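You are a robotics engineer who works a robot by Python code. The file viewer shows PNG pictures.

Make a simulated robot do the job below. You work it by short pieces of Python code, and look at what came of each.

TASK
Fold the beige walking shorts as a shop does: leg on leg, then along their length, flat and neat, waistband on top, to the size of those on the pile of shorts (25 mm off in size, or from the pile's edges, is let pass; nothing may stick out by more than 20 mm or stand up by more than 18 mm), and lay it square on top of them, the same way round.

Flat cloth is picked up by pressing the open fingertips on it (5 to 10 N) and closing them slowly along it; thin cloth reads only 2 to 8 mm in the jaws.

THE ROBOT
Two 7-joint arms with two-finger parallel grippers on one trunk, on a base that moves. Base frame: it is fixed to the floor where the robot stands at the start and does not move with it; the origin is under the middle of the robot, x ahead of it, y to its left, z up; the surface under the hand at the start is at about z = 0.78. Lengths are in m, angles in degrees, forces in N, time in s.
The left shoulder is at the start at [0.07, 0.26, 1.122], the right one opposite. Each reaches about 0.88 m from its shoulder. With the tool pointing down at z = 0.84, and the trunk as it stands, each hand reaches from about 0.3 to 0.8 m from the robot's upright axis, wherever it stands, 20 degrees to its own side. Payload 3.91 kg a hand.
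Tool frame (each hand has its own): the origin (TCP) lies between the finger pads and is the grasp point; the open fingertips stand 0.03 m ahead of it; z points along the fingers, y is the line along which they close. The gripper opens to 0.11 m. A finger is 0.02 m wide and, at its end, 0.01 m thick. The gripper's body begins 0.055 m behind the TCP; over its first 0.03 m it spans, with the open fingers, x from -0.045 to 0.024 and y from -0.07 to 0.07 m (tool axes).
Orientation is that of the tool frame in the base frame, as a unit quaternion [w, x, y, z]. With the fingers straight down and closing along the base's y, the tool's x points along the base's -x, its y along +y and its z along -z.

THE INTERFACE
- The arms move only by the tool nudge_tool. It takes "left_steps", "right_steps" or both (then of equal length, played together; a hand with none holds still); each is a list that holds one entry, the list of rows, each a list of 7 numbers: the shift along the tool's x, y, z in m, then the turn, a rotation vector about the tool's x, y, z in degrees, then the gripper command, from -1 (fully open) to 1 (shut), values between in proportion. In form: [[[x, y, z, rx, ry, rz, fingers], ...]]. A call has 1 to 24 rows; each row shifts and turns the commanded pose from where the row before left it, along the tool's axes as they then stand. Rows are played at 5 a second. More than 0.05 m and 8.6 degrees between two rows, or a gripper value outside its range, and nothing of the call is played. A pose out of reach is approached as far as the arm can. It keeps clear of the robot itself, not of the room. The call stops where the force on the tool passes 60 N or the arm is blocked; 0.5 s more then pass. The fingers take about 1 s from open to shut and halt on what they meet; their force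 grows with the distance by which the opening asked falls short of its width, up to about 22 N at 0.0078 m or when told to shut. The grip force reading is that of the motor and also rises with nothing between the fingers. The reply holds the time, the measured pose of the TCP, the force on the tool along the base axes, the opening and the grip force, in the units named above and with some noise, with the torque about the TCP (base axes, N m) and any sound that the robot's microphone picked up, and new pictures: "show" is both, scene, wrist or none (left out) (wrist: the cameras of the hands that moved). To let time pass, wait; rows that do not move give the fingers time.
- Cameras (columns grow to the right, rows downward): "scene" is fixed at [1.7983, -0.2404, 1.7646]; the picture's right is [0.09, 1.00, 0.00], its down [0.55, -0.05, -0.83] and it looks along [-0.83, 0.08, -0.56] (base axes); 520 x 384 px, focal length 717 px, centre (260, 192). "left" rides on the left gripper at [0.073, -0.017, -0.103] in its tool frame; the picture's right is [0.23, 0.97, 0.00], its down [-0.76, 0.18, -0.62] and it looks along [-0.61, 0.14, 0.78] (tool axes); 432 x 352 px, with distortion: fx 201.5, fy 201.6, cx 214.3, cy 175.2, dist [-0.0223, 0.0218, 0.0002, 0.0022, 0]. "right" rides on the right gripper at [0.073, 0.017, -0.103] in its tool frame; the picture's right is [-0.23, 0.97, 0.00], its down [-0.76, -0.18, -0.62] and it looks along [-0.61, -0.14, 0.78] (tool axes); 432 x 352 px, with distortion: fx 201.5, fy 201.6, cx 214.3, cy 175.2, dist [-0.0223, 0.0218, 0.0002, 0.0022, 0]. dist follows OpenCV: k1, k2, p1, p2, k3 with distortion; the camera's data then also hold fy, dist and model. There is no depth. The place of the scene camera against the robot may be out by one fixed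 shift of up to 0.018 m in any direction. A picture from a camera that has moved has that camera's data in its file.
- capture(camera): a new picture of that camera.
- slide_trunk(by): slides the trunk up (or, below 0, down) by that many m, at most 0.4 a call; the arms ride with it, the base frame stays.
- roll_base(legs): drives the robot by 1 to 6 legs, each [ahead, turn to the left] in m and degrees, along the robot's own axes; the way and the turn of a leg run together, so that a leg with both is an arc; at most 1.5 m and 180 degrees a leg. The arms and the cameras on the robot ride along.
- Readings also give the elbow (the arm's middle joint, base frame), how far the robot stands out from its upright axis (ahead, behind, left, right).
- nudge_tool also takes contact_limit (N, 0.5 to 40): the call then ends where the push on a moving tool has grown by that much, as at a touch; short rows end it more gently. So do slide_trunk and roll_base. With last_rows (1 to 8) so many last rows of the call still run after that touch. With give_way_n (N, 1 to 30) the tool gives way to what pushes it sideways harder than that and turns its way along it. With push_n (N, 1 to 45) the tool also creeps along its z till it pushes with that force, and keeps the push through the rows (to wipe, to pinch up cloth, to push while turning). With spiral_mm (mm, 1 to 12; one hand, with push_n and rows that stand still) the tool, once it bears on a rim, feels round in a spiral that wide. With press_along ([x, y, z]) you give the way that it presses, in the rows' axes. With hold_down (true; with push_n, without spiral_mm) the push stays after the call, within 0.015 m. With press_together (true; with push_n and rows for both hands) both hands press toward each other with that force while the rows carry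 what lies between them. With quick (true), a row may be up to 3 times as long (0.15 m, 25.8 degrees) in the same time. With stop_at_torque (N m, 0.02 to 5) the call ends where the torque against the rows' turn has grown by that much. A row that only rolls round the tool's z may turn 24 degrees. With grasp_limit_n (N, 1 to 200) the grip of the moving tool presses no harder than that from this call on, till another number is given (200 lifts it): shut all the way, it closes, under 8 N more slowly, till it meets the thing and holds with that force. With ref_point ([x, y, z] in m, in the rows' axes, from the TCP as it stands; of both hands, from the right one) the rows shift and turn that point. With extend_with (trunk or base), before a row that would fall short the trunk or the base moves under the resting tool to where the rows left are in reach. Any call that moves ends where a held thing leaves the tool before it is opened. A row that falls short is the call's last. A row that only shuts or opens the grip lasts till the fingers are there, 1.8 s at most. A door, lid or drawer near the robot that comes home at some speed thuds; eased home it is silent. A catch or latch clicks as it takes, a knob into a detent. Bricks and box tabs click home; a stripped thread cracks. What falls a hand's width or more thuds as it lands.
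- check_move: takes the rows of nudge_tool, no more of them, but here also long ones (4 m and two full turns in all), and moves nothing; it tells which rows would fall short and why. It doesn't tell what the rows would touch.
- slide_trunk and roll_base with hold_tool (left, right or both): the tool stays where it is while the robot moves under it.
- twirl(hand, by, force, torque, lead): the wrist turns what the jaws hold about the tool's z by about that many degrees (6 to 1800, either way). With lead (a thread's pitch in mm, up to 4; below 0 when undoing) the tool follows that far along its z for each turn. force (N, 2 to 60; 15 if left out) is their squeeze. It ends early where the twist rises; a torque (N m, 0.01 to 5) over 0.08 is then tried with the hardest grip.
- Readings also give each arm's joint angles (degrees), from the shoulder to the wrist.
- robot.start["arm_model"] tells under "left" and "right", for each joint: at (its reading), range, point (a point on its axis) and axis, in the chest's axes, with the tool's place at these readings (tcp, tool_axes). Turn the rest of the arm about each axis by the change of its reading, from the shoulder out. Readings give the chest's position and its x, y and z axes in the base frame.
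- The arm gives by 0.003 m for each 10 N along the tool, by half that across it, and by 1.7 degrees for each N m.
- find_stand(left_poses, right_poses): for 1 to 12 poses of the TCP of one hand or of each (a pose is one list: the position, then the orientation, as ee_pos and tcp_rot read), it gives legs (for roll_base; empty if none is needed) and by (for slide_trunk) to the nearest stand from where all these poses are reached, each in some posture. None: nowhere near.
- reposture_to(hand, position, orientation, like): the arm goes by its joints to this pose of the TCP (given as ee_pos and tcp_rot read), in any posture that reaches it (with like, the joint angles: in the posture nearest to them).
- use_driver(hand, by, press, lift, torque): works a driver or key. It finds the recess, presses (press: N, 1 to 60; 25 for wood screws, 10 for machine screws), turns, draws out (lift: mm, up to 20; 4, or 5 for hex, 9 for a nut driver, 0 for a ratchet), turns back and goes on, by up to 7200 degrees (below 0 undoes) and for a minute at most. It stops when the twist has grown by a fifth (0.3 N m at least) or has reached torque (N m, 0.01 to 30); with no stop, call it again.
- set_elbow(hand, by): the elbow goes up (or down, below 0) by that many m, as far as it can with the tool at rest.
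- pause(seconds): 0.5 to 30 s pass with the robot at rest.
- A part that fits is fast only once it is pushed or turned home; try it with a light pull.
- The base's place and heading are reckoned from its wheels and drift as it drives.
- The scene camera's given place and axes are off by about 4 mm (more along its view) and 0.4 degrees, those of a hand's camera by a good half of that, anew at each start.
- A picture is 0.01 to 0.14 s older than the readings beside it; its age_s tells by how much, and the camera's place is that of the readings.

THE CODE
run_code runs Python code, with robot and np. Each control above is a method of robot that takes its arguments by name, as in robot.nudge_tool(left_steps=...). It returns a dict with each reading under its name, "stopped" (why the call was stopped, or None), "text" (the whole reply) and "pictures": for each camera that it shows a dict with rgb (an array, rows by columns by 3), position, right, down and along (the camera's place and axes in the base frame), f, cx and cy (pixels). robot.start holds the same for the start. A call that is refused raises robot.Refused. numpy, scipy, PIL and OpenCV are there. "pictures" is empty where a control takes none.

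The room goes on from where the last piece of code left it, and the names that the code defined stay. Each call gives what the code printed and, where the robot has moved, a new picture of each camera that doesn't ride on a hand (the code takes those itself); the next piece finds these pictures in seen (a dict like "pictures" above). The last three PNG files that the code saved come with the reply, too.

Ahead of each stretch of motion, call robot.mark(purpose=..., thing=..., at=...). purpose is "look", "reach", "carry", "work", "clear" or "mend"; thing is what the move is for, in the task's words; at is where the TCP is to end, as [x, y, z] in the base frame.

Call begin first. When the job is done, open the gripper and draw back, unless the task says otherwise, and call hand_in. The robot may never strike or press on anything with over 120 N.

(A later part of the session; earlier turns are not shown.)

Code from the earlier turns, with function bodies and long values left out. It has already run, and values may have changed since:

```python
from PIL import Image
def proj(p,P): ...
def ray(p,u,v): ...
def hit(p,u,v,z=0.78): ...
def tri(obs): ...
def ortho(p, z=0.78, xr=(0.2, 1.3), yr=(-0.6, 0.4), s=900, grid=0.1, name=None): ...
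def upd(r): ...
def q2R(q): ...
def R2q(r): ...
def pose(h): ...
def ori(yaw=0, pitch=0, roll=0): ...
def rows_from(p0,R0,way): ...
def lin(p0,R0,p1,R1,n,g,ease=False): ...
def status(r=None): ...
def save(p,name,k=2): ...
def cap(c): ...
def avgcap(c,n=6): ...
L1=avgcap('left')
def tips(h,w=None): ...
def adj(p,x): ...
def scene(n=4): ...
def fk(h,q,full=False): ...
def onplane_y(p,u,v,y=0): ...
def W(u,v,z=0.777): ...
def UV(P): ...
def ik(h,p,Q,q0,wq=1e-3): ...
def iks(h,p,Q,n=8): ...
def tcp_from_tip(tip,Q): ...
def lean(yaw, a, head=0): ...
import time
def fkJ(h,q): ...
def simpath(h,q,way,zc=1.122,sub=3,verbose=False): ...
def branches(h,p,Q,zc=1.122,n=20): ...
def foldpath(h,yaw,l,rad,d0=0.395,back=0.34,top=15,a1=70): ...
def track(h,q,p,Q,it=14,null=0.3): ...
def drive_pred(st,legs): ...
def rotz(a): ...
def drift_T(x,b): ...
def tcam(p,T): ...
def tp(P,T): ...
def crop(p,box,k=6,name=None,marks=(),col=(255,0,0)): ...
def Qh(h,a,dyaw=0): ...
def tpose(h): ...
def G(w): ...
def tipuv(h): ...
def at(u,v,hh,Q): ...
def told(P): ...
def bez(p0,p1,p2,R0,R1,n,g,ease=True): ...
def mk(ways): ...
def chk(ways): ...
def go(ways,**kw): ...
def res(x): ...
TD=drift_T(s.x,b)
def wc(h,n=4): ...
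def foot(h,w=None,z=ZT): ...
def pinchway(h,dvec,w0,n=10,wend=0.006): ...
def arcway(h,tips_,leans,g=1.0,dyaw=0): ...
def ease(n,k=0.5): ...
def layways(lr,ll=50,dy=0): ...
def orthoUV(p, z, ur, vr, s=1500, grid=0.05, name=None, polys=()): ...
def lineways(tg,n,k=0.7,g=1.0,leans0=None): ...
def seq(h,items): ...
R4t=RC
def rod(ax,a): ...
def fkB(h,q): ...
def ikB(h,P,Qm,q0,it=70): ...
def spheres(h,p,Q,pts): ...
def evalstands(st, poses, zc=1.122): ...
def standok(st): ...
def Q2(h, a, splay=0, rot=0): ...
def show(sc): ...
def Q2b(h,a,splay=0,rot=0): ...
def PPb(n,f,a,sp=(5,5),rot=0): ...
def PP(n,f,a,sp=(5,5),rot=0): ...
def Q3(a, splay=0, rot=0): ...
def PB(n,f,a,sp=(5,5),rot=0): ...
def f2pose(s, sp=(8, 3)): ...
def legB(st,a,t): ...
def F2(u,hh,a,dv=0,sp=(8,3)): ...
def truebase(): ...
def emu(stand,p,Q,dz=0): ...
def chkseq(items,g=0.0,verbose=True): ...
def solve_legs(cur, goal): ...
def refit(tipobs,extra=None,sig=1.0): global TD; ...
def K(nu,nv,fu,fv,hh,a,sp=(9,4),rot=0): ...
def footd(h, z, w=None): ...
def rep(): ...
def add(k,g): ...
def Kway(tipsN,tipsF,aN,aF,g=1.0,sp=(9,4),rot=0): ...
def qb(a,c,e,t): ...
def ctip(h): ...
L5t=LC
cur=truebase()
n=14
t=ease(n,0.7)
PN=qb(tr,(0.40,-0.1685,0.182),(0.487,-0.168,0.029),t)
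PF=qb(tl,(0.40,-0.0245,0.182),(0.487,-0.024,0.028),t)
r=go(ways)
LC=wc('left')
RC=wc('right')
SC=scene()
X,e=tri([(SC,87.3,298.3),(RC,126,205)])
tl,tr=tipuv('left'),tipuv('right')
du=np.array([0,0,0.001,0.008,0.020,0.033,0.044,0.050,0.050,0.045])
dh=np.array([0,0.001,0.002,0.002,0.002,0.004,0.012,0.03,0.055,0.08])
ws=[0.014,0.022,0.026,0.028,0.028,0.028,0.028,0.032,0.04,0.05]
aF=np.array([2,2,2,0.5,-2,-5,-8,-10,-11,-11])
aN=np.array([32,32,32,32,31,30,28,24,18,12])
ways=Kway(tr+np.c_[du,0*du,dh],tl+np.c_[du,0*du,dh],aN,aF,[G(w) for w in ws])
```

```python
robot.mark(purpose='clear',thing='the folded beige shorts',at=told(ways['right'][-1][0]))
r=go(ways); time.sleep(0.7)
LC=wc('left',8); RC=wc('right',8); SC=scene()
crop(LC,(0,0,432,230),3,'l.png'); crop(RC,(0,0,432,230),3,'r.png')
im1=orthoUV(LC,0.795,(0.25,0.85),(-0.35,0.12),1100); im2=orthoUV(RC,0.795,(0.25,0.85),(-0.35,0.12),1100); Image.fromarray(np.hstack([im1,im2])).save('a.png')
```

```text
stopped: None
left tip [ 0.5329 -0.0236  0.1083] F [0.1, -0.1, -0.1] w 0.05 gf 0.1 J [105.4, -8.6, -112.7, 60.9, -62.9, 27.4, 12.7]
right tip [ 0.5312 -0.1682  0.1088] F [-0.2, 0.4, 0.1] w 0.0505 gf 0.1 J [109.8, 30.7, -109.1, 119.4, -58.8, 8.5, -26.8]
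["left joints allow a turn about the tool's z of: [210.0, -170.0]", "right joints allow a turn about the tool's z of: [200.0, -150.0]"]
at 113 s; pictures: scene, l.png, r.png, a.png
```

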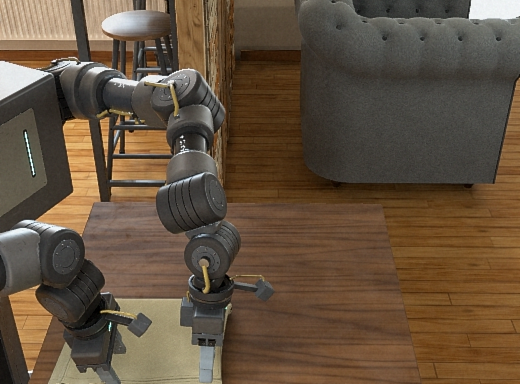

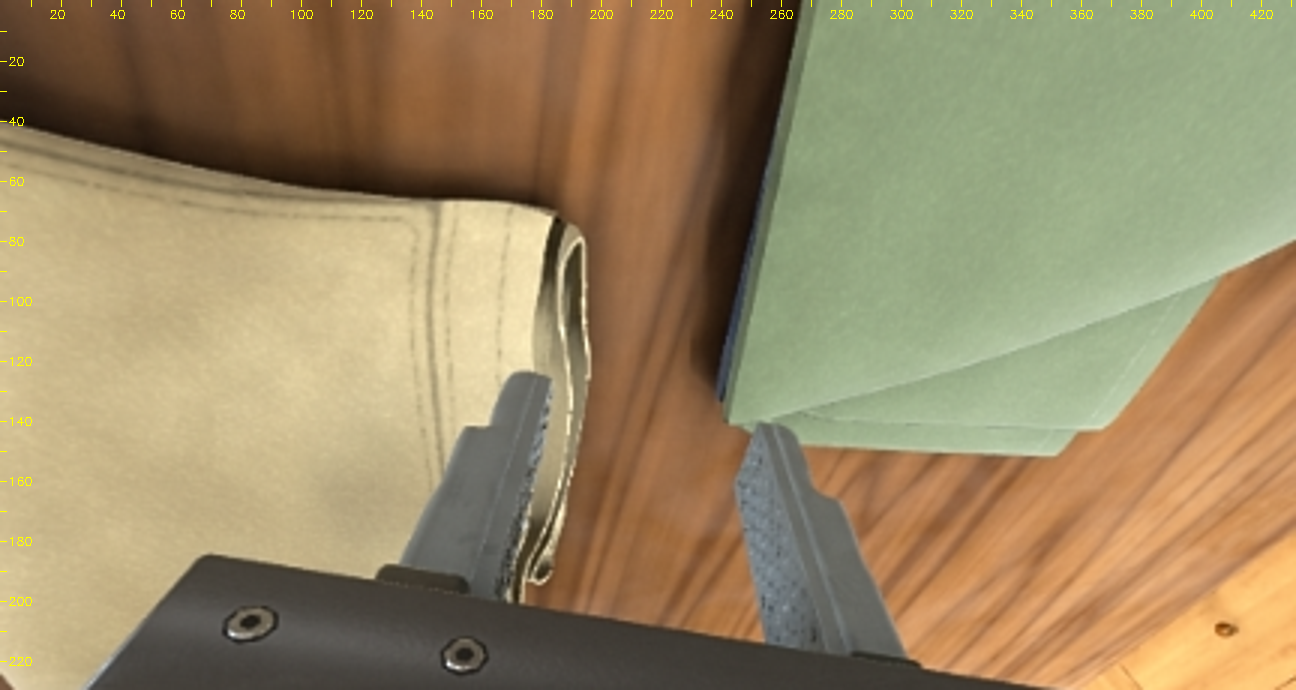

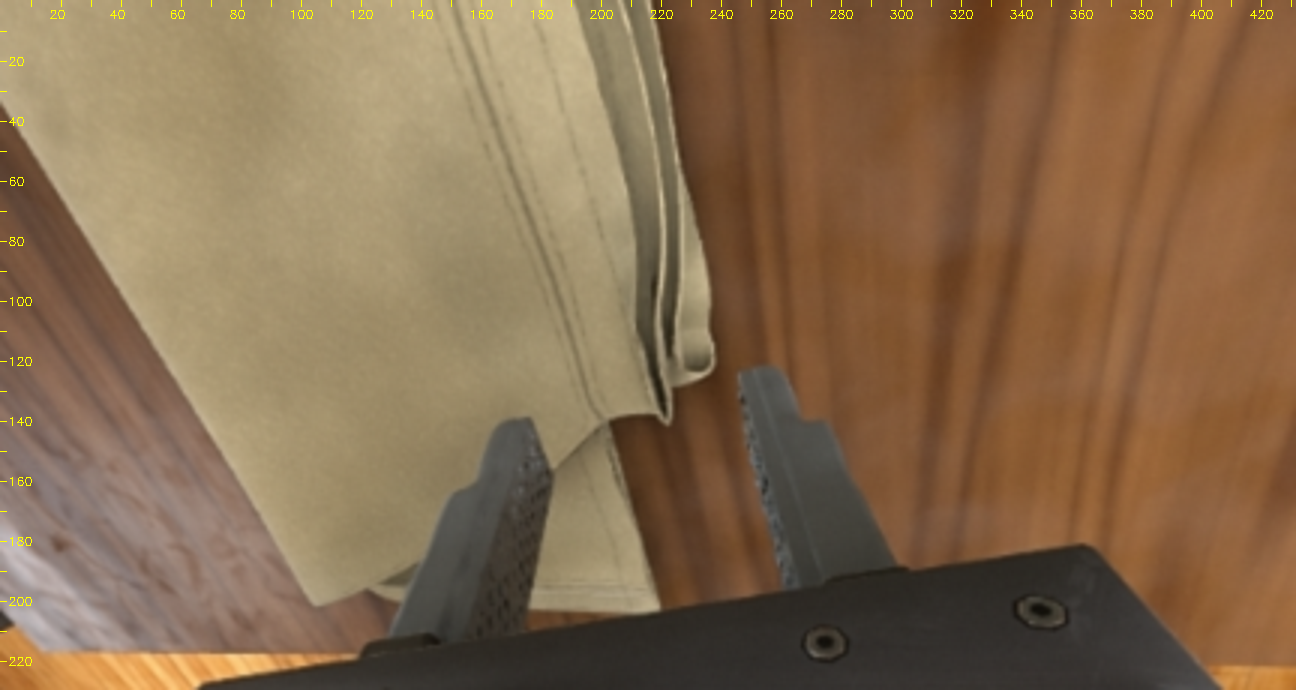

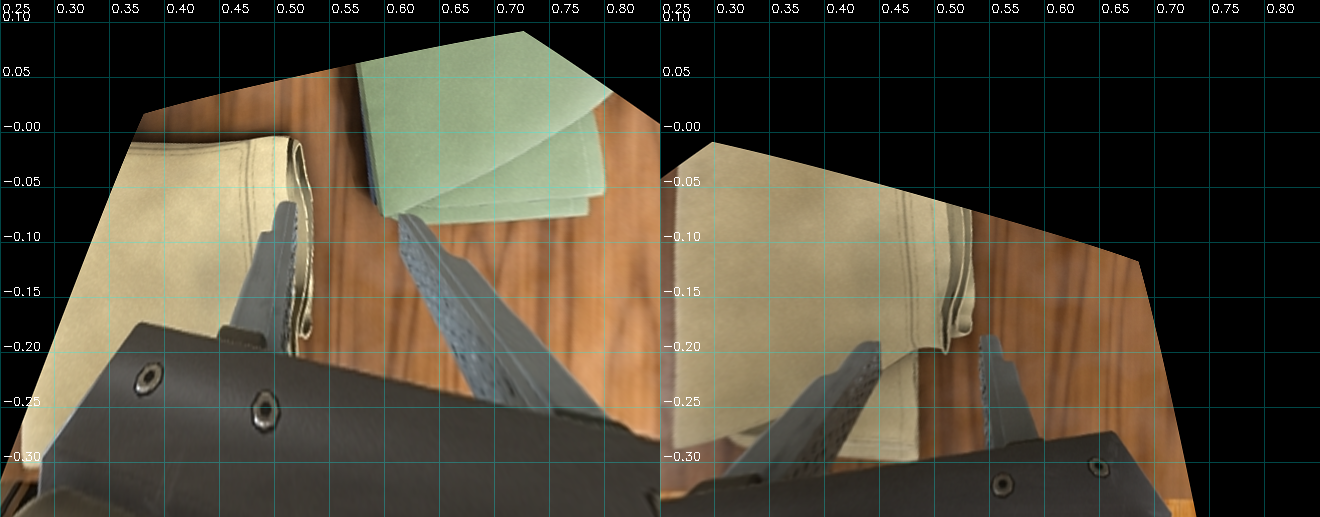

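```python
crop(LC,(130,55,230,210),8,'l.png'); crop(RC,(170,0,270,155),8,'r.png')
L6t,R6t=LC,RC
for n_,a,c in[('loop end',(180.5,193.5),(236,124.5)),('fold corner',(6,229),(105,201.5))]:
    X,e=tri([(LC,*a),(RC,*c)]); print(n_,np.round(UV(X),3),round(X[2],4),e)
X,e=tri([(SC,87.3,298.3),(RC,105,201.5)]); print(UV(X),X[2],e)
for n_,obs in dict(gh1=[(L5t,417.5,133),(LC,351.5,151.5),(L1,96,91)],gh2=[(LC,367,142.5),(L1,103,96)],gf=[(L5t,349.5,122.5),(LC,241.5,140),(R4t,58,63),(L1,77.5,45)]).items():
    X,e=tri(obs); print(n_,np.round(UV(X),3),round(X[2],4),e)
```

```text
loop end [ 0.53  -0.184] 0.7959 [array([ 0.3, -0.2]), array([-0.3,  0.2])]
fold corner [ 0.265 -0.288] 0.792 [array([-1.8,  1.5]), array([ 1.2, -1. ])]
[ 0.27952334 -0.27865325] 0.8071374377700514 [array([-0.4,  0.7]), array([-1., -0.])]
gh1 [ 0.788 -0.076] 0.79 [array([-0.6, -0.3]), array([-0.1, -1.6]), array([-0.8,  0.6])]
gh2 [ 0.924 -0.103] 0.7085 [array([ 0.8, -0.3]), array([-0.3, -0.3])]
gf [ 0.592 -0.068] 0.8049 [array([-0.2, -1.1]), array([ 0. , -0.9]), array([-0.4, -0.4]), array([-1.3,  0.3])]
at 113 s; pictures: l.png, r.png
```

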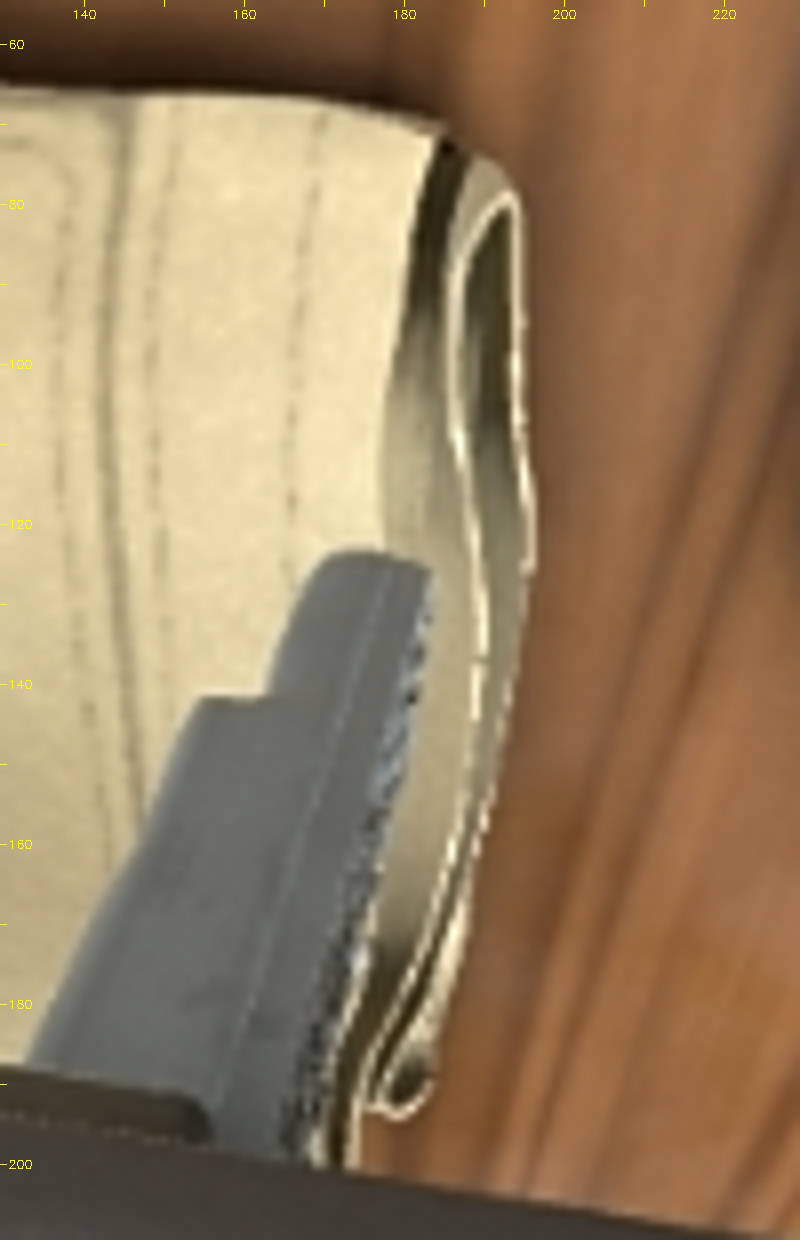

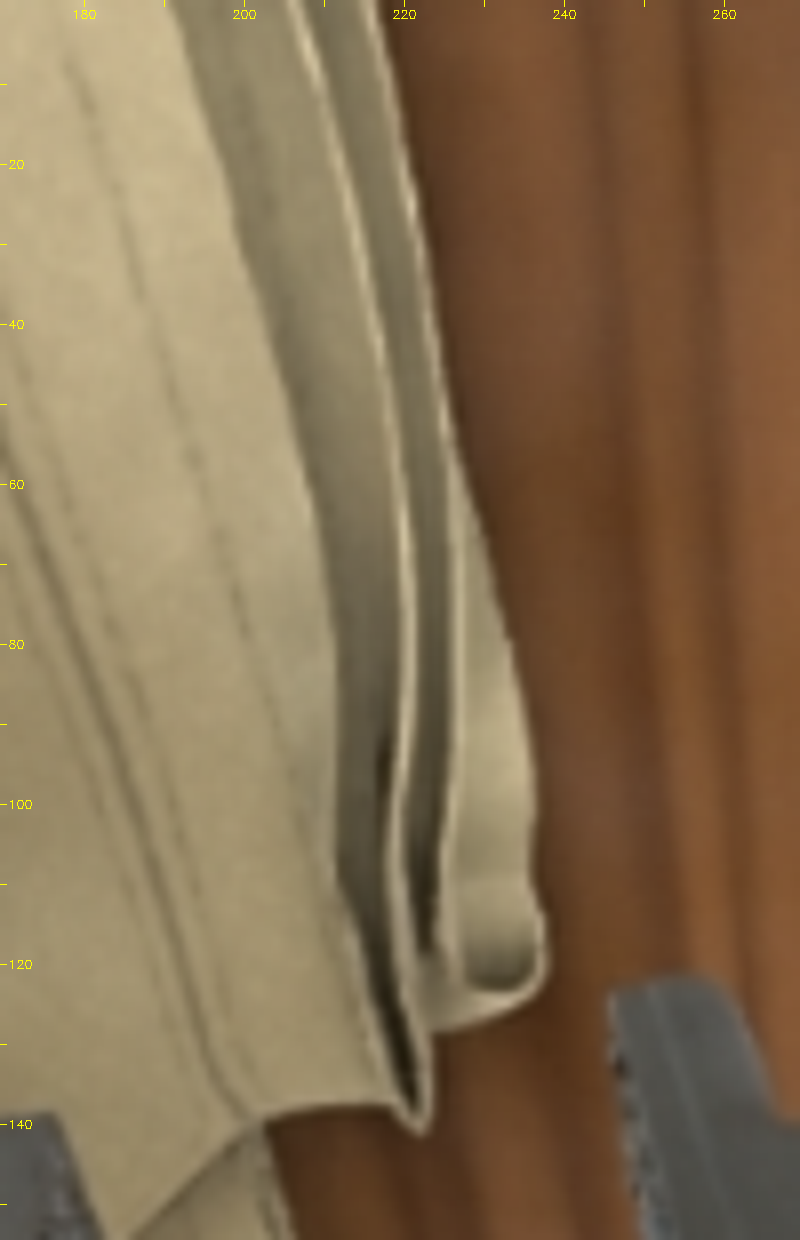

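```python
PA=np.radians(9.4); PO=np.array([0.546,0.203]); Ea=np.array([np.cos(PA),np.sin(PA)]); Eb=np.array([-np.sin(PA),np.cos(PA)])
def PL(a,b_): return PO+a*Ea+b_*Eb
BN,BF=-0.255,-0.04
def KP(a,hh,ln,sp=(0,0)):
    n_,f_=PL(a,BN),PL(a,BF); return K(n_[0],n_[1],f_[0],f_[1],hh,ln,sp,9.4)
us=np.arange(0.12,0.37,0.02); vs=np.arange(-0.66,-0.51,0.02); pss=np.arange(15,-21,-5); st=np.array([(u,v,p) for p in pss for v in vs for u in us])
def standok(st):
    ps=np.radians(st[:,2]); col=st[:,1]+0.114*np.abs(np.sin(ps))-0.055*np.cos(ps)
    return (col<-0.385)&(np.hypot(st[:,0]+0.045,st[:,1]+0.322)>0.345)
cg=[K(0.284,-0.255,0.284,-0.04,0.012,(-10,-10),(2,0)),K(0.34,-0.255,0.34,-0.04,0.29,(0,-12),(0,0))]
print('u from .12 by .02'); show(np.min([evalstands(st,k)[0] for k in cg],0))
us=np.arange(0.28,0.53,0.02); vs=np.arange(-0.50,-0.38,0.02); pss=np.arange(-10,-46,-5); st=np.array([(u,v,p) for p in pss for v in vs for u in us])
lay=[KP(0.28,0.275,(-25,-35),(8,-10)),KP(0.16,0.17,(-25,-35),(4,-5)),KP(0.04,0.054,(-30,-35),(0,0)),KP(-0.02,0.08,(-22,-30),(0,0))]
print('u from .28 by .02'); show(np.min([evalstands(st,k)[0] for k in lay],0))
```

```text
u from .12 by .02
      psi15         | psi10         | psi5          | psi0          | psi-5         | psi-10        | psi-15        | psi-20       
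-0.52 ######....132 | ######...121. | ######.122... | ######121.... | ######2...... | ######....... | ######....... | ######.......
-0.54 ######...1233 | ######..12321 | ######12322.. | ######3321... | ######321.... | ######1...... | ######....... | ######.......
-0.56 #####.....233 | #####..124432 | #####1234321. | #####343321.. | #####4321.... | #####321..... | #####2....... | #####........
-0.58 ####......123 | ####....13433 | ####..1344321 | ####2354321.. | ####554321... | ####4321..... | ####321...... | ####2........
-0.60 ##.........12 | ##.......1343 | ##.....234332 | ##..1245432.. | ##13454321... | ##465432..... | ##54321...... | ##432........
-0.62 #...........1 | #.........134 | #......123432 | #....1344321. | #..2354432... | #2355432..... | #654321...... | #5432........
-0.64 ............. | ...........13 | ........12332 | ......234331. | ...1245432... | .13454321.... | 3464331...... | 65432........
-0.66 ............. | ............1 | .........1233 | ......123432. | ....124432... | ..1344321.... | 1354331...... | 55432........
u from .28 by .02
      psi-10        | psi-15        | psi-20        | psi-25        | psi-30        | psi-35        | psi-40        | psi-45       
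-0.40 #............ | #............ | #............ | #.....1...... | #...1........ | ############# | ############# | #############
-0.42 #............ | #............ | #............ | #.....1...... | #...1........ | #............ | #1........... | #############
-0.44 ............. | ............. | ............. | ............. | ............. | ............. | ............. | .............
-0.46 ............. | ............. | ............. | ............. | ............. | ............. | ............. | .............
-0.48 ............. | ............. | ............. | ............. | ............. | ............. | ............. | .............
-0.50 ............. | ............. | ............. | ............. | ............. | ............. | ............. | .............
at 113 s; pictures: none, as the robot has not moved
```

```python
import itertools
def best(stands,f,opts):
    sc=np.array([evalstands(stands,f(*o))[0] for o in opts]); return sc.max(0),sc.argmax(0)
us=np.arange(0.30,0.53,0.02); vs=np.arange(-0.46,-0.38,0.02); pss=np.arange(-10,-41,-5); st=np.array([(u,v,p) for p in pss for v in vs for u in us])
o1=list(itertools.product((-10,-30,-45),(-35,-50),(0,12),(-20,-8)))
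b1,i1=best(st,lambda an,af,sn,sf:KP(0.28,0.275,(an,af),(sn,sf)),o1)
o2=list(itertools.product((-5,-15,-25),(-20,-35),(0,-8),(0,-8)))
b2,i2=best(st,lambda an,af,sn,sf:KP(0.04,0.054,(an,af),(sn,sf)),o2)
b3,i3=best(st,lambda an,af,sn,sf:KP(-0.015,0.075,(an+8,af+5),(sn,sf)),o2)
print('u from .30'); show(b1); show(b2); show(b3); tot=np.min([b1,b2,b3],0); show(tot)
tot=np.where(standok(st),tot,-1)
for i in np.argsort(-tot)[:8]: print(np.round(st[i],2),np.round([b1[i],b2[i],b3[i]],1),o1[i1[i]],o2[i2[i]],o2[i3[i]])
```

```text
u from .30
      psi-10       | psi-15       | psi-20       | psi-25       | psi-30       | psi-35       | psi-40      
-0.38 .......24667 | .....2467788 | ...246788999 | ############ | ############ | ############ | ############
-0.40 .......14677 | .....1467889 | ....36888999 | ..3688999999 | 268999999999 | ############ | ############
-0.42 ........3578 | ......357889 | ....25789999 | ..2589999999 | 158999999999 | 799999999999 | 999999999999
-0.44 ........2468 | ......246889 | ....14789999 | ...479999999 | .37999999999 | 699999999999 | 999999999999
-0.46 ........1357 | .......36899 | .....3689999 | ...258999999 | .15899999999 | 589999999999 | 899999999988
      psi-10       | psi-15       | psi-20       | psi-25       | psi-30       | psi-35       | psi-40      
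-0.38 767788899999 | 999999999987 | 999999999865 | ############ | ############ | ############ | ############
-0.40 789999999999 | 999999999987 | 999999999865 | 999999987643 | 999998765432 | ############ | ############
-0.42 689999999999 | 999999999987 | 999999999865 | 999999987543 | 999998764331 | 9998764432.. | 876543321...
-0.44 689999999999 | 999999999987 | 999999999765 | 999999976543 | 999997654321 | 9987654321.. | 76544321....
-0.46 579999999999 | 999999999987 | 999999998765 | 999999876543 | 99998765432. | 987654331... | 6544321.....
      psi-10       | psi-15       | psi-20       | psi-25       | psi-30       | psi-35       | psi-40      
-0.38 556788899999 | 889999999987 | 999999999865 | ############ | ############ | ############ | ############
-0.40 888999999999 | 999999999987 | 999999999865 | 999999987543 | 999999765431 | ############ | ############
-0.42 999999999999 | 999999999987 | 999999999865 | 999999987543 | 999998764321 | 9998764321.. | 87654321....
-0.44 999999999999 | 999999999987 | 999999999765 | 999999986543 | 99999765432. | 9987654321.. | 76544321....
-0.46 899999999999 | 999999999987 | 999999998764 | 999999876532 | 99998764321. | 987654321... | 6544321.....
      psi-10       | psi-15       | psi-20       | psi-25       | psi-30       | psi-35       | psi-40      
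-0.38 .......24667 | .....2467787 | ...246788865 | ############ | ############ | ############ | ############
-0.40 .......14677 | .....1467887 | ....36888865 | ..3688987543 | 268998765431 | ############ | ############
-0.42 ........3578 | ......357887 | ....25789865 | ..2589987543 | 158998764321 | 7998764321.. | 87654321....
-0.44 ........2468 | ......246887 | ....14789765 | ...479976543 | .3799765432. | 6987654321.. | 76544321....
-0.46 ........1357 | .......36887 | .....3688764 | ...258876532 | .1588764321. | 587654321... | 6544321.....
[  0.32  -0.42 -35.  ] [19.5 21.2 21.4] (-10, -50, 12, -8) (-5, -20, 0, 0) (-5, -20, 0, 0)
[  0.38  -0.4  -30.  ] [19.5 20.6 20.7] (-10, -50, 12, -20) (-5, -20, 0, 0) (-5, -20, 0, 0)
[  0.38  -0.42 -30.  ] [19.7 19.5 19.6] (-10, -50, 12, -20) (-5, -20, 0, 0) (-5, -20, 0, 0)
[  0.32  -0.44 -35.  ] [19.3 19.4 19.6] (-10, -50, 12, -8) (-5, -20, 0, 0) (-5, -20, 0, 0)
[  0.36  -0.44 -30.  ] [19.2 20.6 20.8] (-10, -50, 12, -8) (-5, -20, 0, 0) (-5, -20, 0, 0)
[  0.36  -0.42 -30.  ] [19.1 22.  22.1] (-10, -50, 12, -8) (-5, -20, 0, 0) (-5, -20, 0, 0)
[  0.42  -0.42 -25.  ] [19.  19.4 19.4] (-10, -50, 12, -20) (-5, -20, 0, 0) (-5, -20, 0, 0)
[  0.34  -0.42 -35.  ] [20.2 19.  19.2] (-10, -50, 12, -20) (-5, -20, 0, 0) (-5, -20, 0, 0)
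at 113 s; pictures: none, as the robot has not moved
```

```python
robot.mark(purpose='reach',thing='the cross fold of the folded beige shorts',at=told(W(0.284,-0.15,0.9)))
r=upd(robot.roll_base(legs=[[0,25.5],[-0.06,0]])); print(r['stopped'],truebase(),tipuv('left'),tipuv('right'))
LC=wc('left',6); RC=wc('right',6); SC=scene(8)
crop(LC,(0,0,432,230),3,'l.png'); crop(RC,(0,0,432,230),3,'r.png'); crop(SC,(20,200,300,384),4,'s.png',[tp(t,TD) for t in tips('left')+tips('right')]);
```

```text
None [ 0.19438765 -0.58233554 -2.41774553] [0.28282477 0.01386572 0.10678471] [ 0.34311016 -0.11714145  0.10766805]
at 116 s; pictures: scene, l.png, r.png, s.png
```

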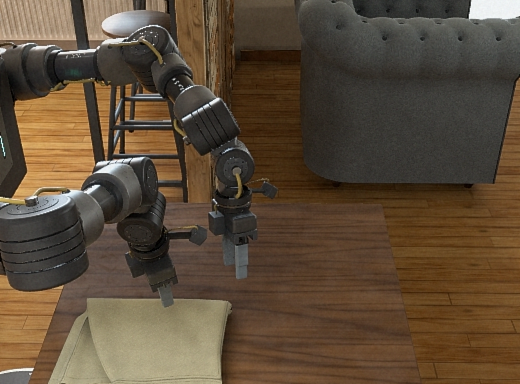

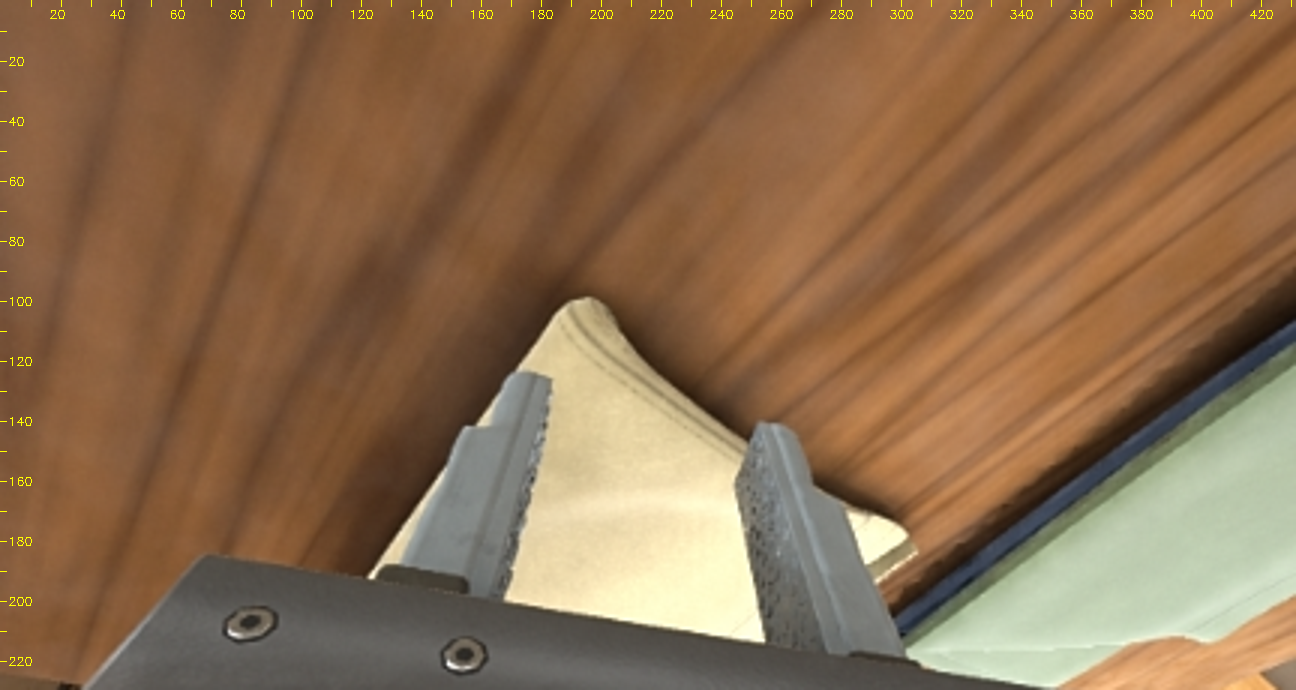

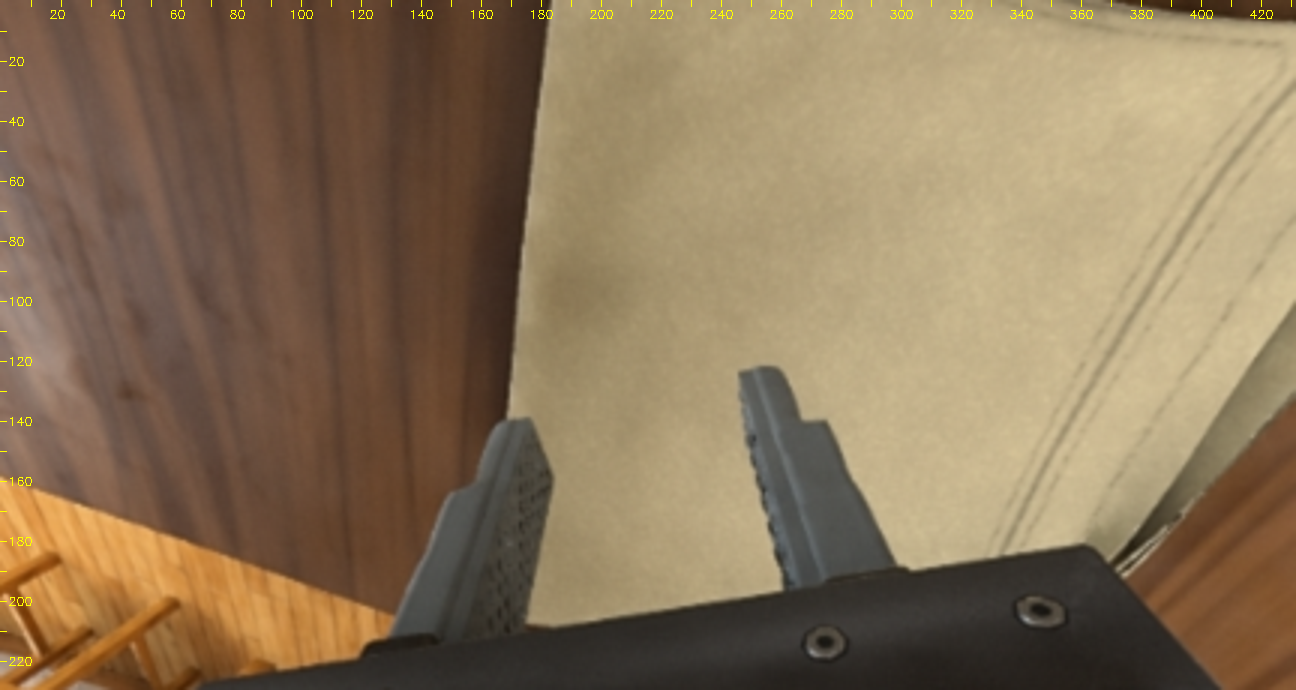

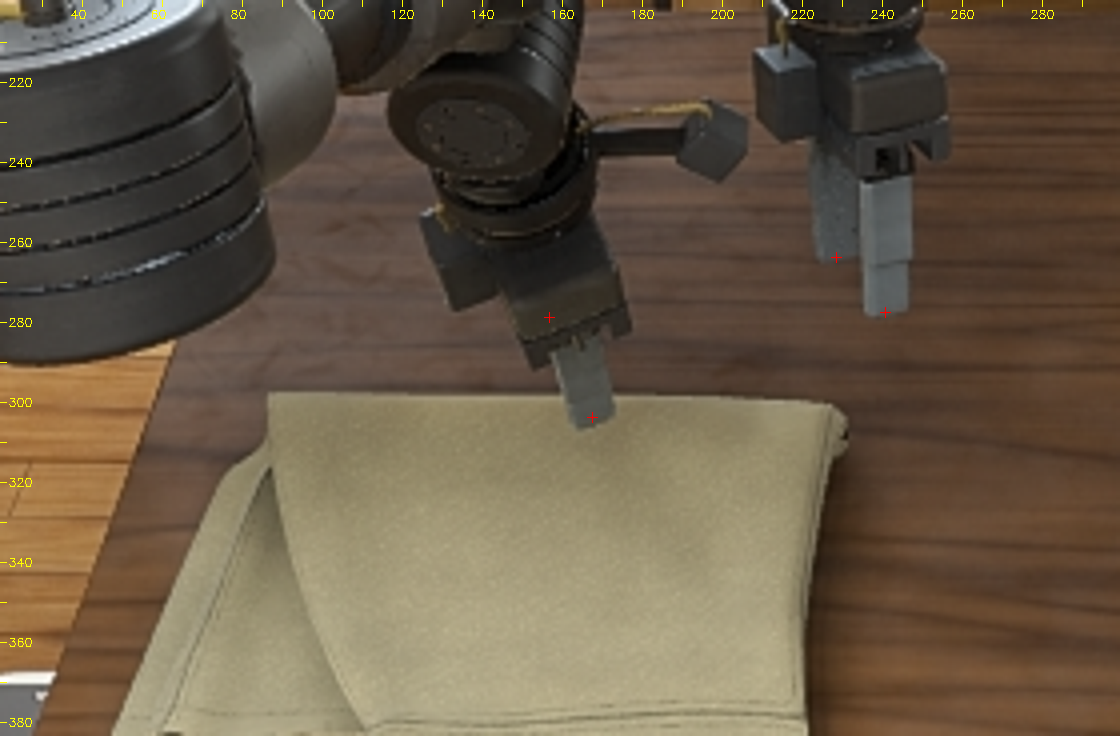

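```python
for z in(0.79,0.795,0.80,0.805):
    print(z,'L',[np.round(UV(hit(LC,u,v,z)),3) for u,v in[(185,104),(160,140),(124,191)]],'R',[np.round(UV(hit(RC,u,v,z)),3) for u,v in[(182.5,5),(169.5,136)]],'S',[np.round(UV(hit(SC,u,v,z)),3) for u,v in[(87,297.7),(150,298.3),(225,300.3)]])
for z in(0.795,0.80,0.805,0.81):
    print(z,'waist top edge L6',[np.round(UV(hit(L6t,u,v,z)),3) for u,v in[(181,84),(177.3,115)]],'R',[np.round(UV(hit(RC,u,v,z)),3) for u,v in[(430,102),(405,136),(375,180)]],'R6',[np.round(UV(hit(R6t,u,v,z)),3) for u,v in[(193,5),(208,57),(211.5,105)]])
im1=orthoUV(SC,0.795,(0.22,0.58),(-0.35,0.05),1600); im2=orthoUV(RC,0.797,(0.22,0.58),(-0.35,0.05),1600); Image.fromarray(np.hstack([im1,im2])).save('a.png')
```

```text
0.79 L [array([ 0.276, -0.007]), array([ 0.276, -0.063]), array([ 0.275, -0.172])] R [array([ 0.27 , -0.037]), array([ 0.268, -0.174])] S [array([ 0.257, -0.285]), array([ 0.258, -0.159]), array([ 0.263, -0.008])]
0.795 L [array([ 0.275, -0.005]), array([ 0.274, -0.06 ]), array([ 0.273, -0.166])] R [array([ 0.272, -0.038]), array([ 0.27 , -0.171])] S [array([ 0.262, -0.284]), array([ 0.263, -0.157]), array([ 0.269, -0.008])]
0.8 L [array([ 0.273, -0.003]), array([ 0.273, -0.057]), array([ 0.272, -0.16 ])] R [array([ 0.274, -0.038]), array([ 0.272, -0.169])] S [array([ 0.268, -0.282]), array([ 0.269, -0.156]), array([ 0.274, -0.007])]
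0.805 L [array([ 0.272, -0.001]), array([ 0.271, -0.054]), array([ 0.27 , -0.155])] R [array([ 0.276, -0.038]), array([ 0.274, -0.166])] S [array([ 0.273, -0.28 ]), array([ 0.275, -0.155]), array([ 0.28 , -0.007])]
0.795 waist top edge L6 [array([ 0.511, -0.018]), array([ 0.511, -0.052])] R [array([ 0.507, -0.065]), array([ 0.51 , -0.096]), array([ 0.516, -0.148])] R6 [array([ 0.511, -0.068]), array([ 0.515, -0.111]), array([ 0.507, -0.158])]
0.8 waist top edge L6 [array([ 0.511, -0.016]), array([ 0.511, -0.049])] R [array([ 0.504, -0.064]), array([ 0.507, -0.095]), array([ 0.512, -0.146])] R6 [array([ 0.513, -0.07 ]), array([ 0.516, -0.112]), array([ 0.508, -0.157])]
0.805 waist top edge L6 [array([ 0.51 , -0.014]), array([ 0.51 , -0.047])] R [array([ 0.501, -0.064]), array([ 0.503, -0.094]), array([ 0.509, -0.144])] R6 [array([ 0.514, -0.071]), array([ 0.517, -0.112]), array([ 0.51 , -0.156])]
0.81 waist top edge L6 [array([ 0.51 , -0.012]), array([ 0.51 , -0.044])] R [array([ 0.498, -0.064]), array([ 0.5  , -0.093]), array([ 0.505, -0.142])] R6 [array([ 0.516, -0.072]), array([ 0.519, -0.112]), array([ 0.512, -0.155])]
at 116 s; pictures: a.png
```

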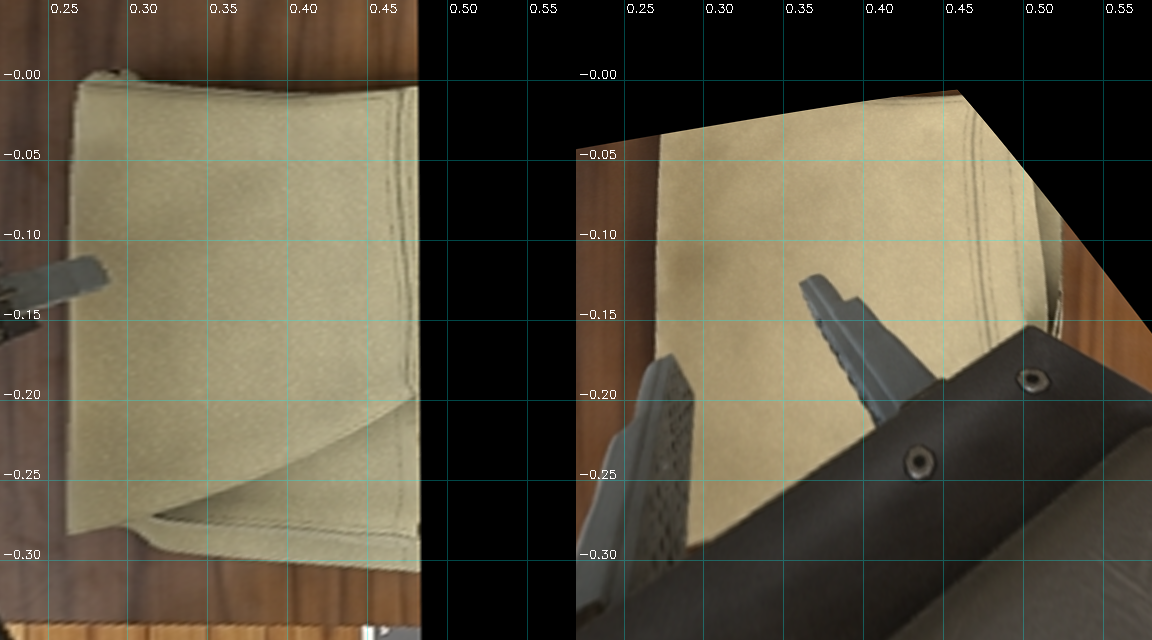

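```python
W3=0.055; sp3=(2,0)
kh=K(0.2905,-0.25,0.2935,-0.042,0.05,(-9,-9),sp3)
ways={}
for h in('left','right'):
    p0,Q0_=tpose(h); p,Q=kh[h]; mid=(p0+p)/2; mid[2]=p0[2]
    ways[h]=bez(p0,mid,p,Q0_,Q,9,(G(0.05),G(W3)))
k0=K(0.2905,-0.25,0.2935,-0.042,0.008,(-9,-9),sp3); k1=K(0.31,-0.25,0.313,-0.042,0.012,(-14,-14),sp3)
chk({h:ways[h]+[(*k0[h],G(W3)),(*k1[h],G(W3))] for h in ways})
robot.mark(purpose='reach',thing='the cross fold of the folded beige shorts',at=told(kh['right'][0]))
r=go(ways)
LC=wc('left'); RC=wc('right'); SC=scene()
crop(LC,(60,0,380,230),3,'l.png',foot('left',z=0.792)); crop(RC,(60,0,380,230),3,'r.png',foot('right',z=0.792));
```

```text
left_steps 11 max step 0.042 5.0
right_steps 11 max step 0.042 5.0
every row is in reach
stopped: None
left tip [ 0.293  -0.043   0.0508] F [0.0, -0.1, 0.0] w 0.0559 gf 0.0 J [103.0, -9.0, -115.3, 73.9, -57.4, 19.8, -0.3]
right tip [ 0.2908 -0.251   0.0502] F [-0.3, 0.2, 0.1] w 0.0535 gf 0.0 J [108.5, -2.8, -110.9, 132.2, -70.4, 4.1, 39.0]
["left joints allow a turn about the tool's z of: [190.0, -180.0]", "right joints allow a turn about the tool's z of: [130.0, -210.0]"]
at 118 s; pictures: scene, l.png, r.png
```

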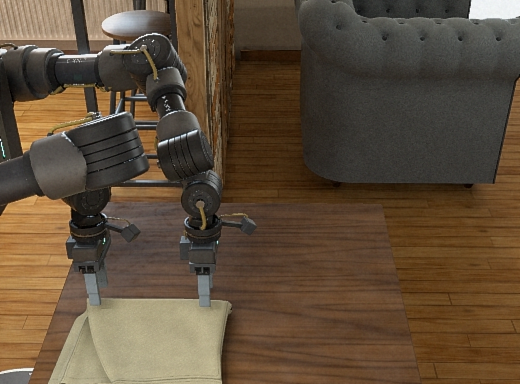

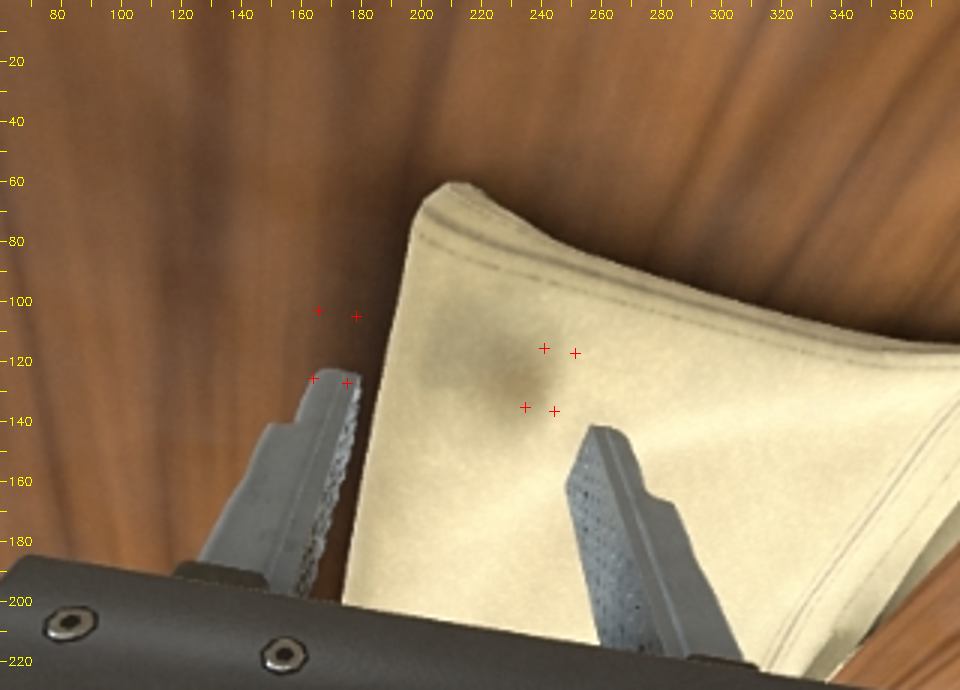

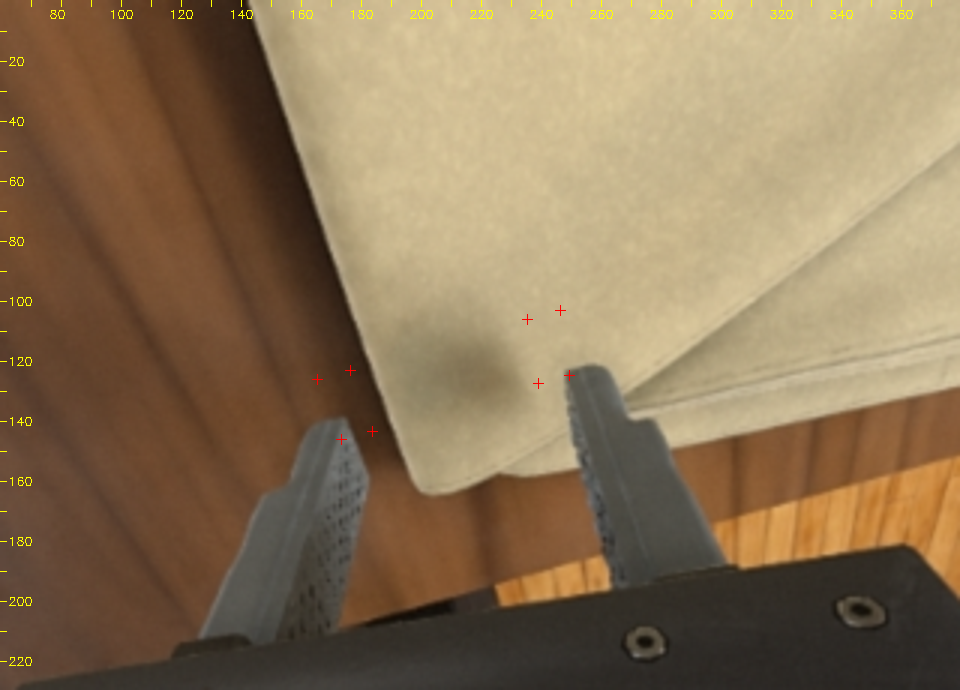

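```python
kg=K(0.289,-0.248,0.2935,-0.042,0.016,(-9,-9),sp3)
ways={h:lin(*tpose(h),*kg[h],4,G(W3),True) for h in('left','right')}
r=go(ways)
still=[[[0,0,0,0,0,0,G(W3)]]*4]
r=upd(robot.nudge_tool(left_steps=still,right_steps=still,push_n=7)); print(r['stopped']); rep()
LC=wc('left'); RC=wc('right'); SC=scene()
crop(LC,(100,40,340,230),4,'l.png'); crop(RC,(100,40,340,230),4,'r.png'); crop(SC,(60,260,250,350),6,'s.png');
```

```text
stopped: None
left tip [ 0.294  -0.0422  0.0156] F [0.2, -0.3, 0.5] w 0.0559 gf 0.0 J [99.2, -10.0, -117.1, 71.3, -55.9, 18.3, -1.8]
right tip [ 0.2887 -0.248   0.0162] F [-0.3, 0.2, 0.1] w 0.0535 gf 0.1 J [103.6, -3.4, -114.2, 129.3, -70.3, -0.8, 36.3]
["left joints allow a turn about the tool's z of: [190.0, -190.0]", "right joints allow a turn about the tool's z of: [130.0, -200.0]"]
None
left [ 0.2945 -0.042   0.0091] F [ 0.  -0.4  5. ] tq about v 0.06 about u 0.04 w 0.0556 gf 0.1 [98.4, -10.3, -117.6, 70.5, -55.6, 17.9, -2.1]
right [ 0.2893 -0.248   0.0089] F [-1.   0.2  2.1] tq about v -0.05 about u 0.01 w 0.0535 gf 0.0 [102.5, -3.4, -115.0, 128.8, -70.3, -1.9, 35.7]
at 121 s; pictures: scene, l.png, r.png, s.png
```

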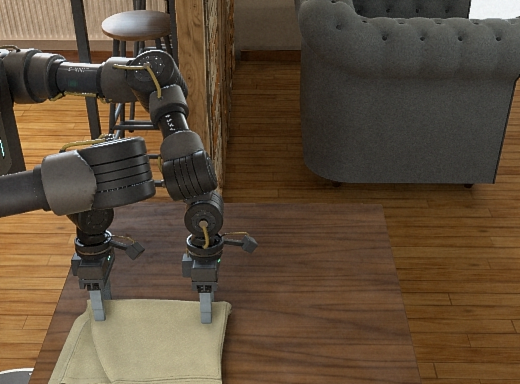

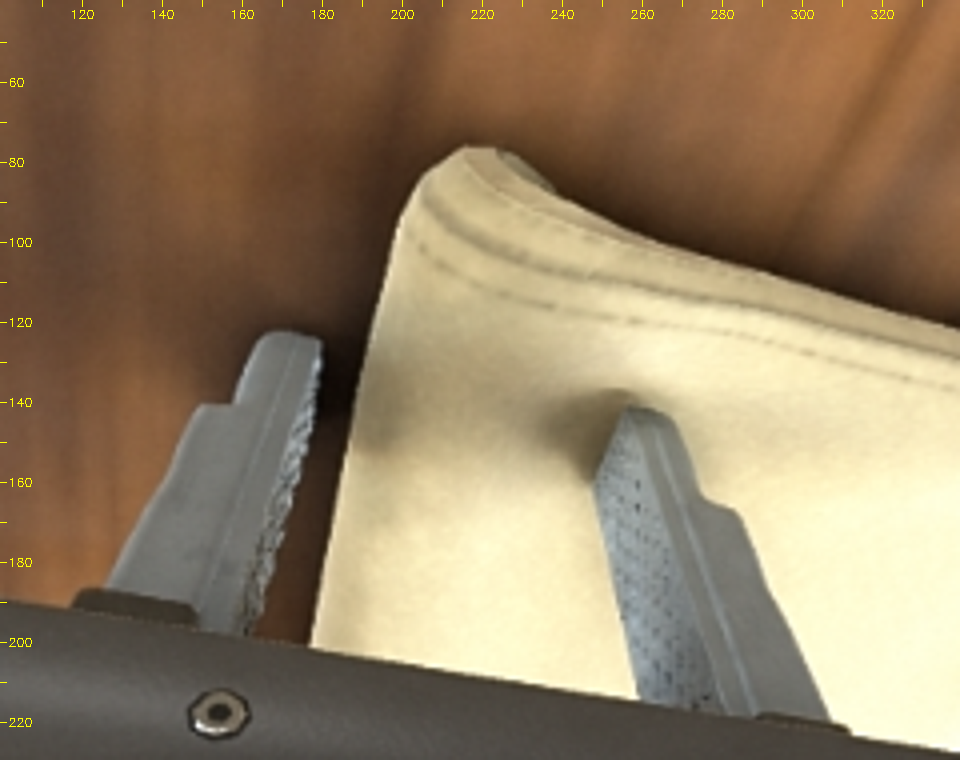

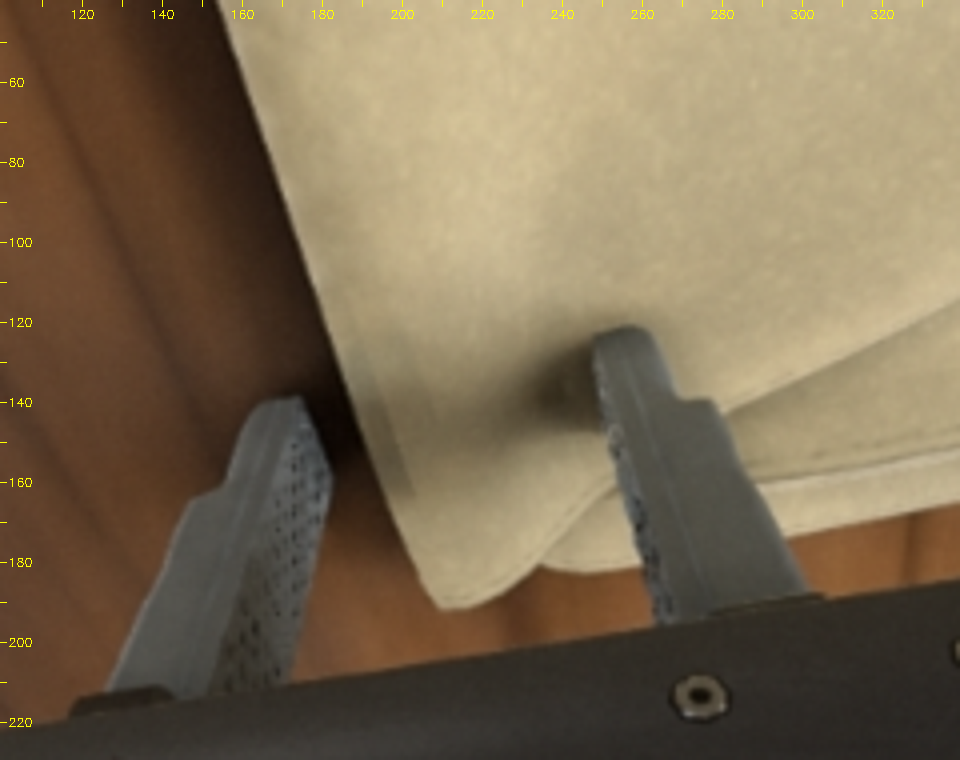

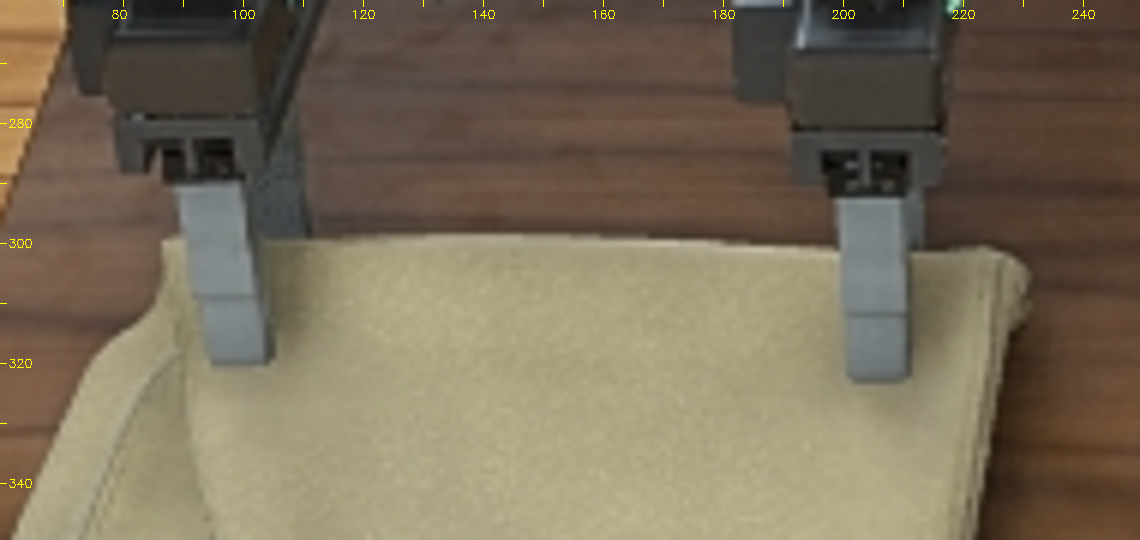

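```python
tl,tr=tipuv('left'),tipuv('right'); n=11; PN=[];PF=[];aa=[];gg=[]
for i in range(0,n+3):
    f_=np.clip((i-0.5)/(n-0.5),0,1); w=W3+(0.013-W3)*min(1,i/n); a=9+5*f_
    dh=(W3+0.01)/2*np.sin(np.radians(9))-(w+0.01)/2*np.sin(np.radians(a))
    PN.append(tr+[0.020*f_,0,dh]); PF.append(tl+[0.020*f_,0,dh]); aa.append(-a); gg.append(G(w) if i<n else 1.0)
ways=Kway(PN,PF,aa,aa,gg,sp3)
chk(ways)
robot.mark(purpose='work',thing='pinch the cross fold of the folded beige shorts',at=told(ways['right'][-1][0]))
r=go(ways,push_n=7); rep()
LC=wc('left'); RC=wc('right'); SC=scene()
crop(LC,(100,40,340,230),4,'l.png'); crop(RC,(100,40,340,230),4,'r.png'); crop(SC,(40,260,250,384),6,'s.png');
```

```text
left_steps 14 max step 0.002 0.5
right_steps 14 max step 0.002 0.5
every row is in reach
stopped: None
left tip [ 0.3141 -0.0432  0.0102] F [-2.8, -2.1, 7.4] w 0.013 gf 20.3 J [96.8, -8.4, -115.3, 71.6, -51.8, 15.9, -2.6]
right tip [ 0.3087 -0.2483  0.0106] F [-1.7, 1.8, 7.9] w 0.0089 gf 22.5 J [103.1, -5.0, -116.4, 128.7, -72.7, 0.7, 37.0]
["left joints allow a turn about the tool's z of: [190.0, -190.0]", "right joints allow a turn about the tool's z of: [130.0, -210.0]"]
left [ 0.3141 -0.0432  0.0102] F [-2.8 -2.1  7.4] tq about v -0.05 about u 0.0 w 0.013 gf 20.3 [96.8, -8.4, -115.3, 71.6, -51.8, 15.9, -2.6]
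right [ 0.3087 -0.2483  0.0106] F [-1.7  1.8  7.9] tq about v -0.11 about u 0.07 w 0.0089 gf 22.5 [103.1, -5.0, -116.4, 128.7, -72.7, 0.7, 37.0]
at 124 s; pictures: scene, l.png, r.png, s.png
```

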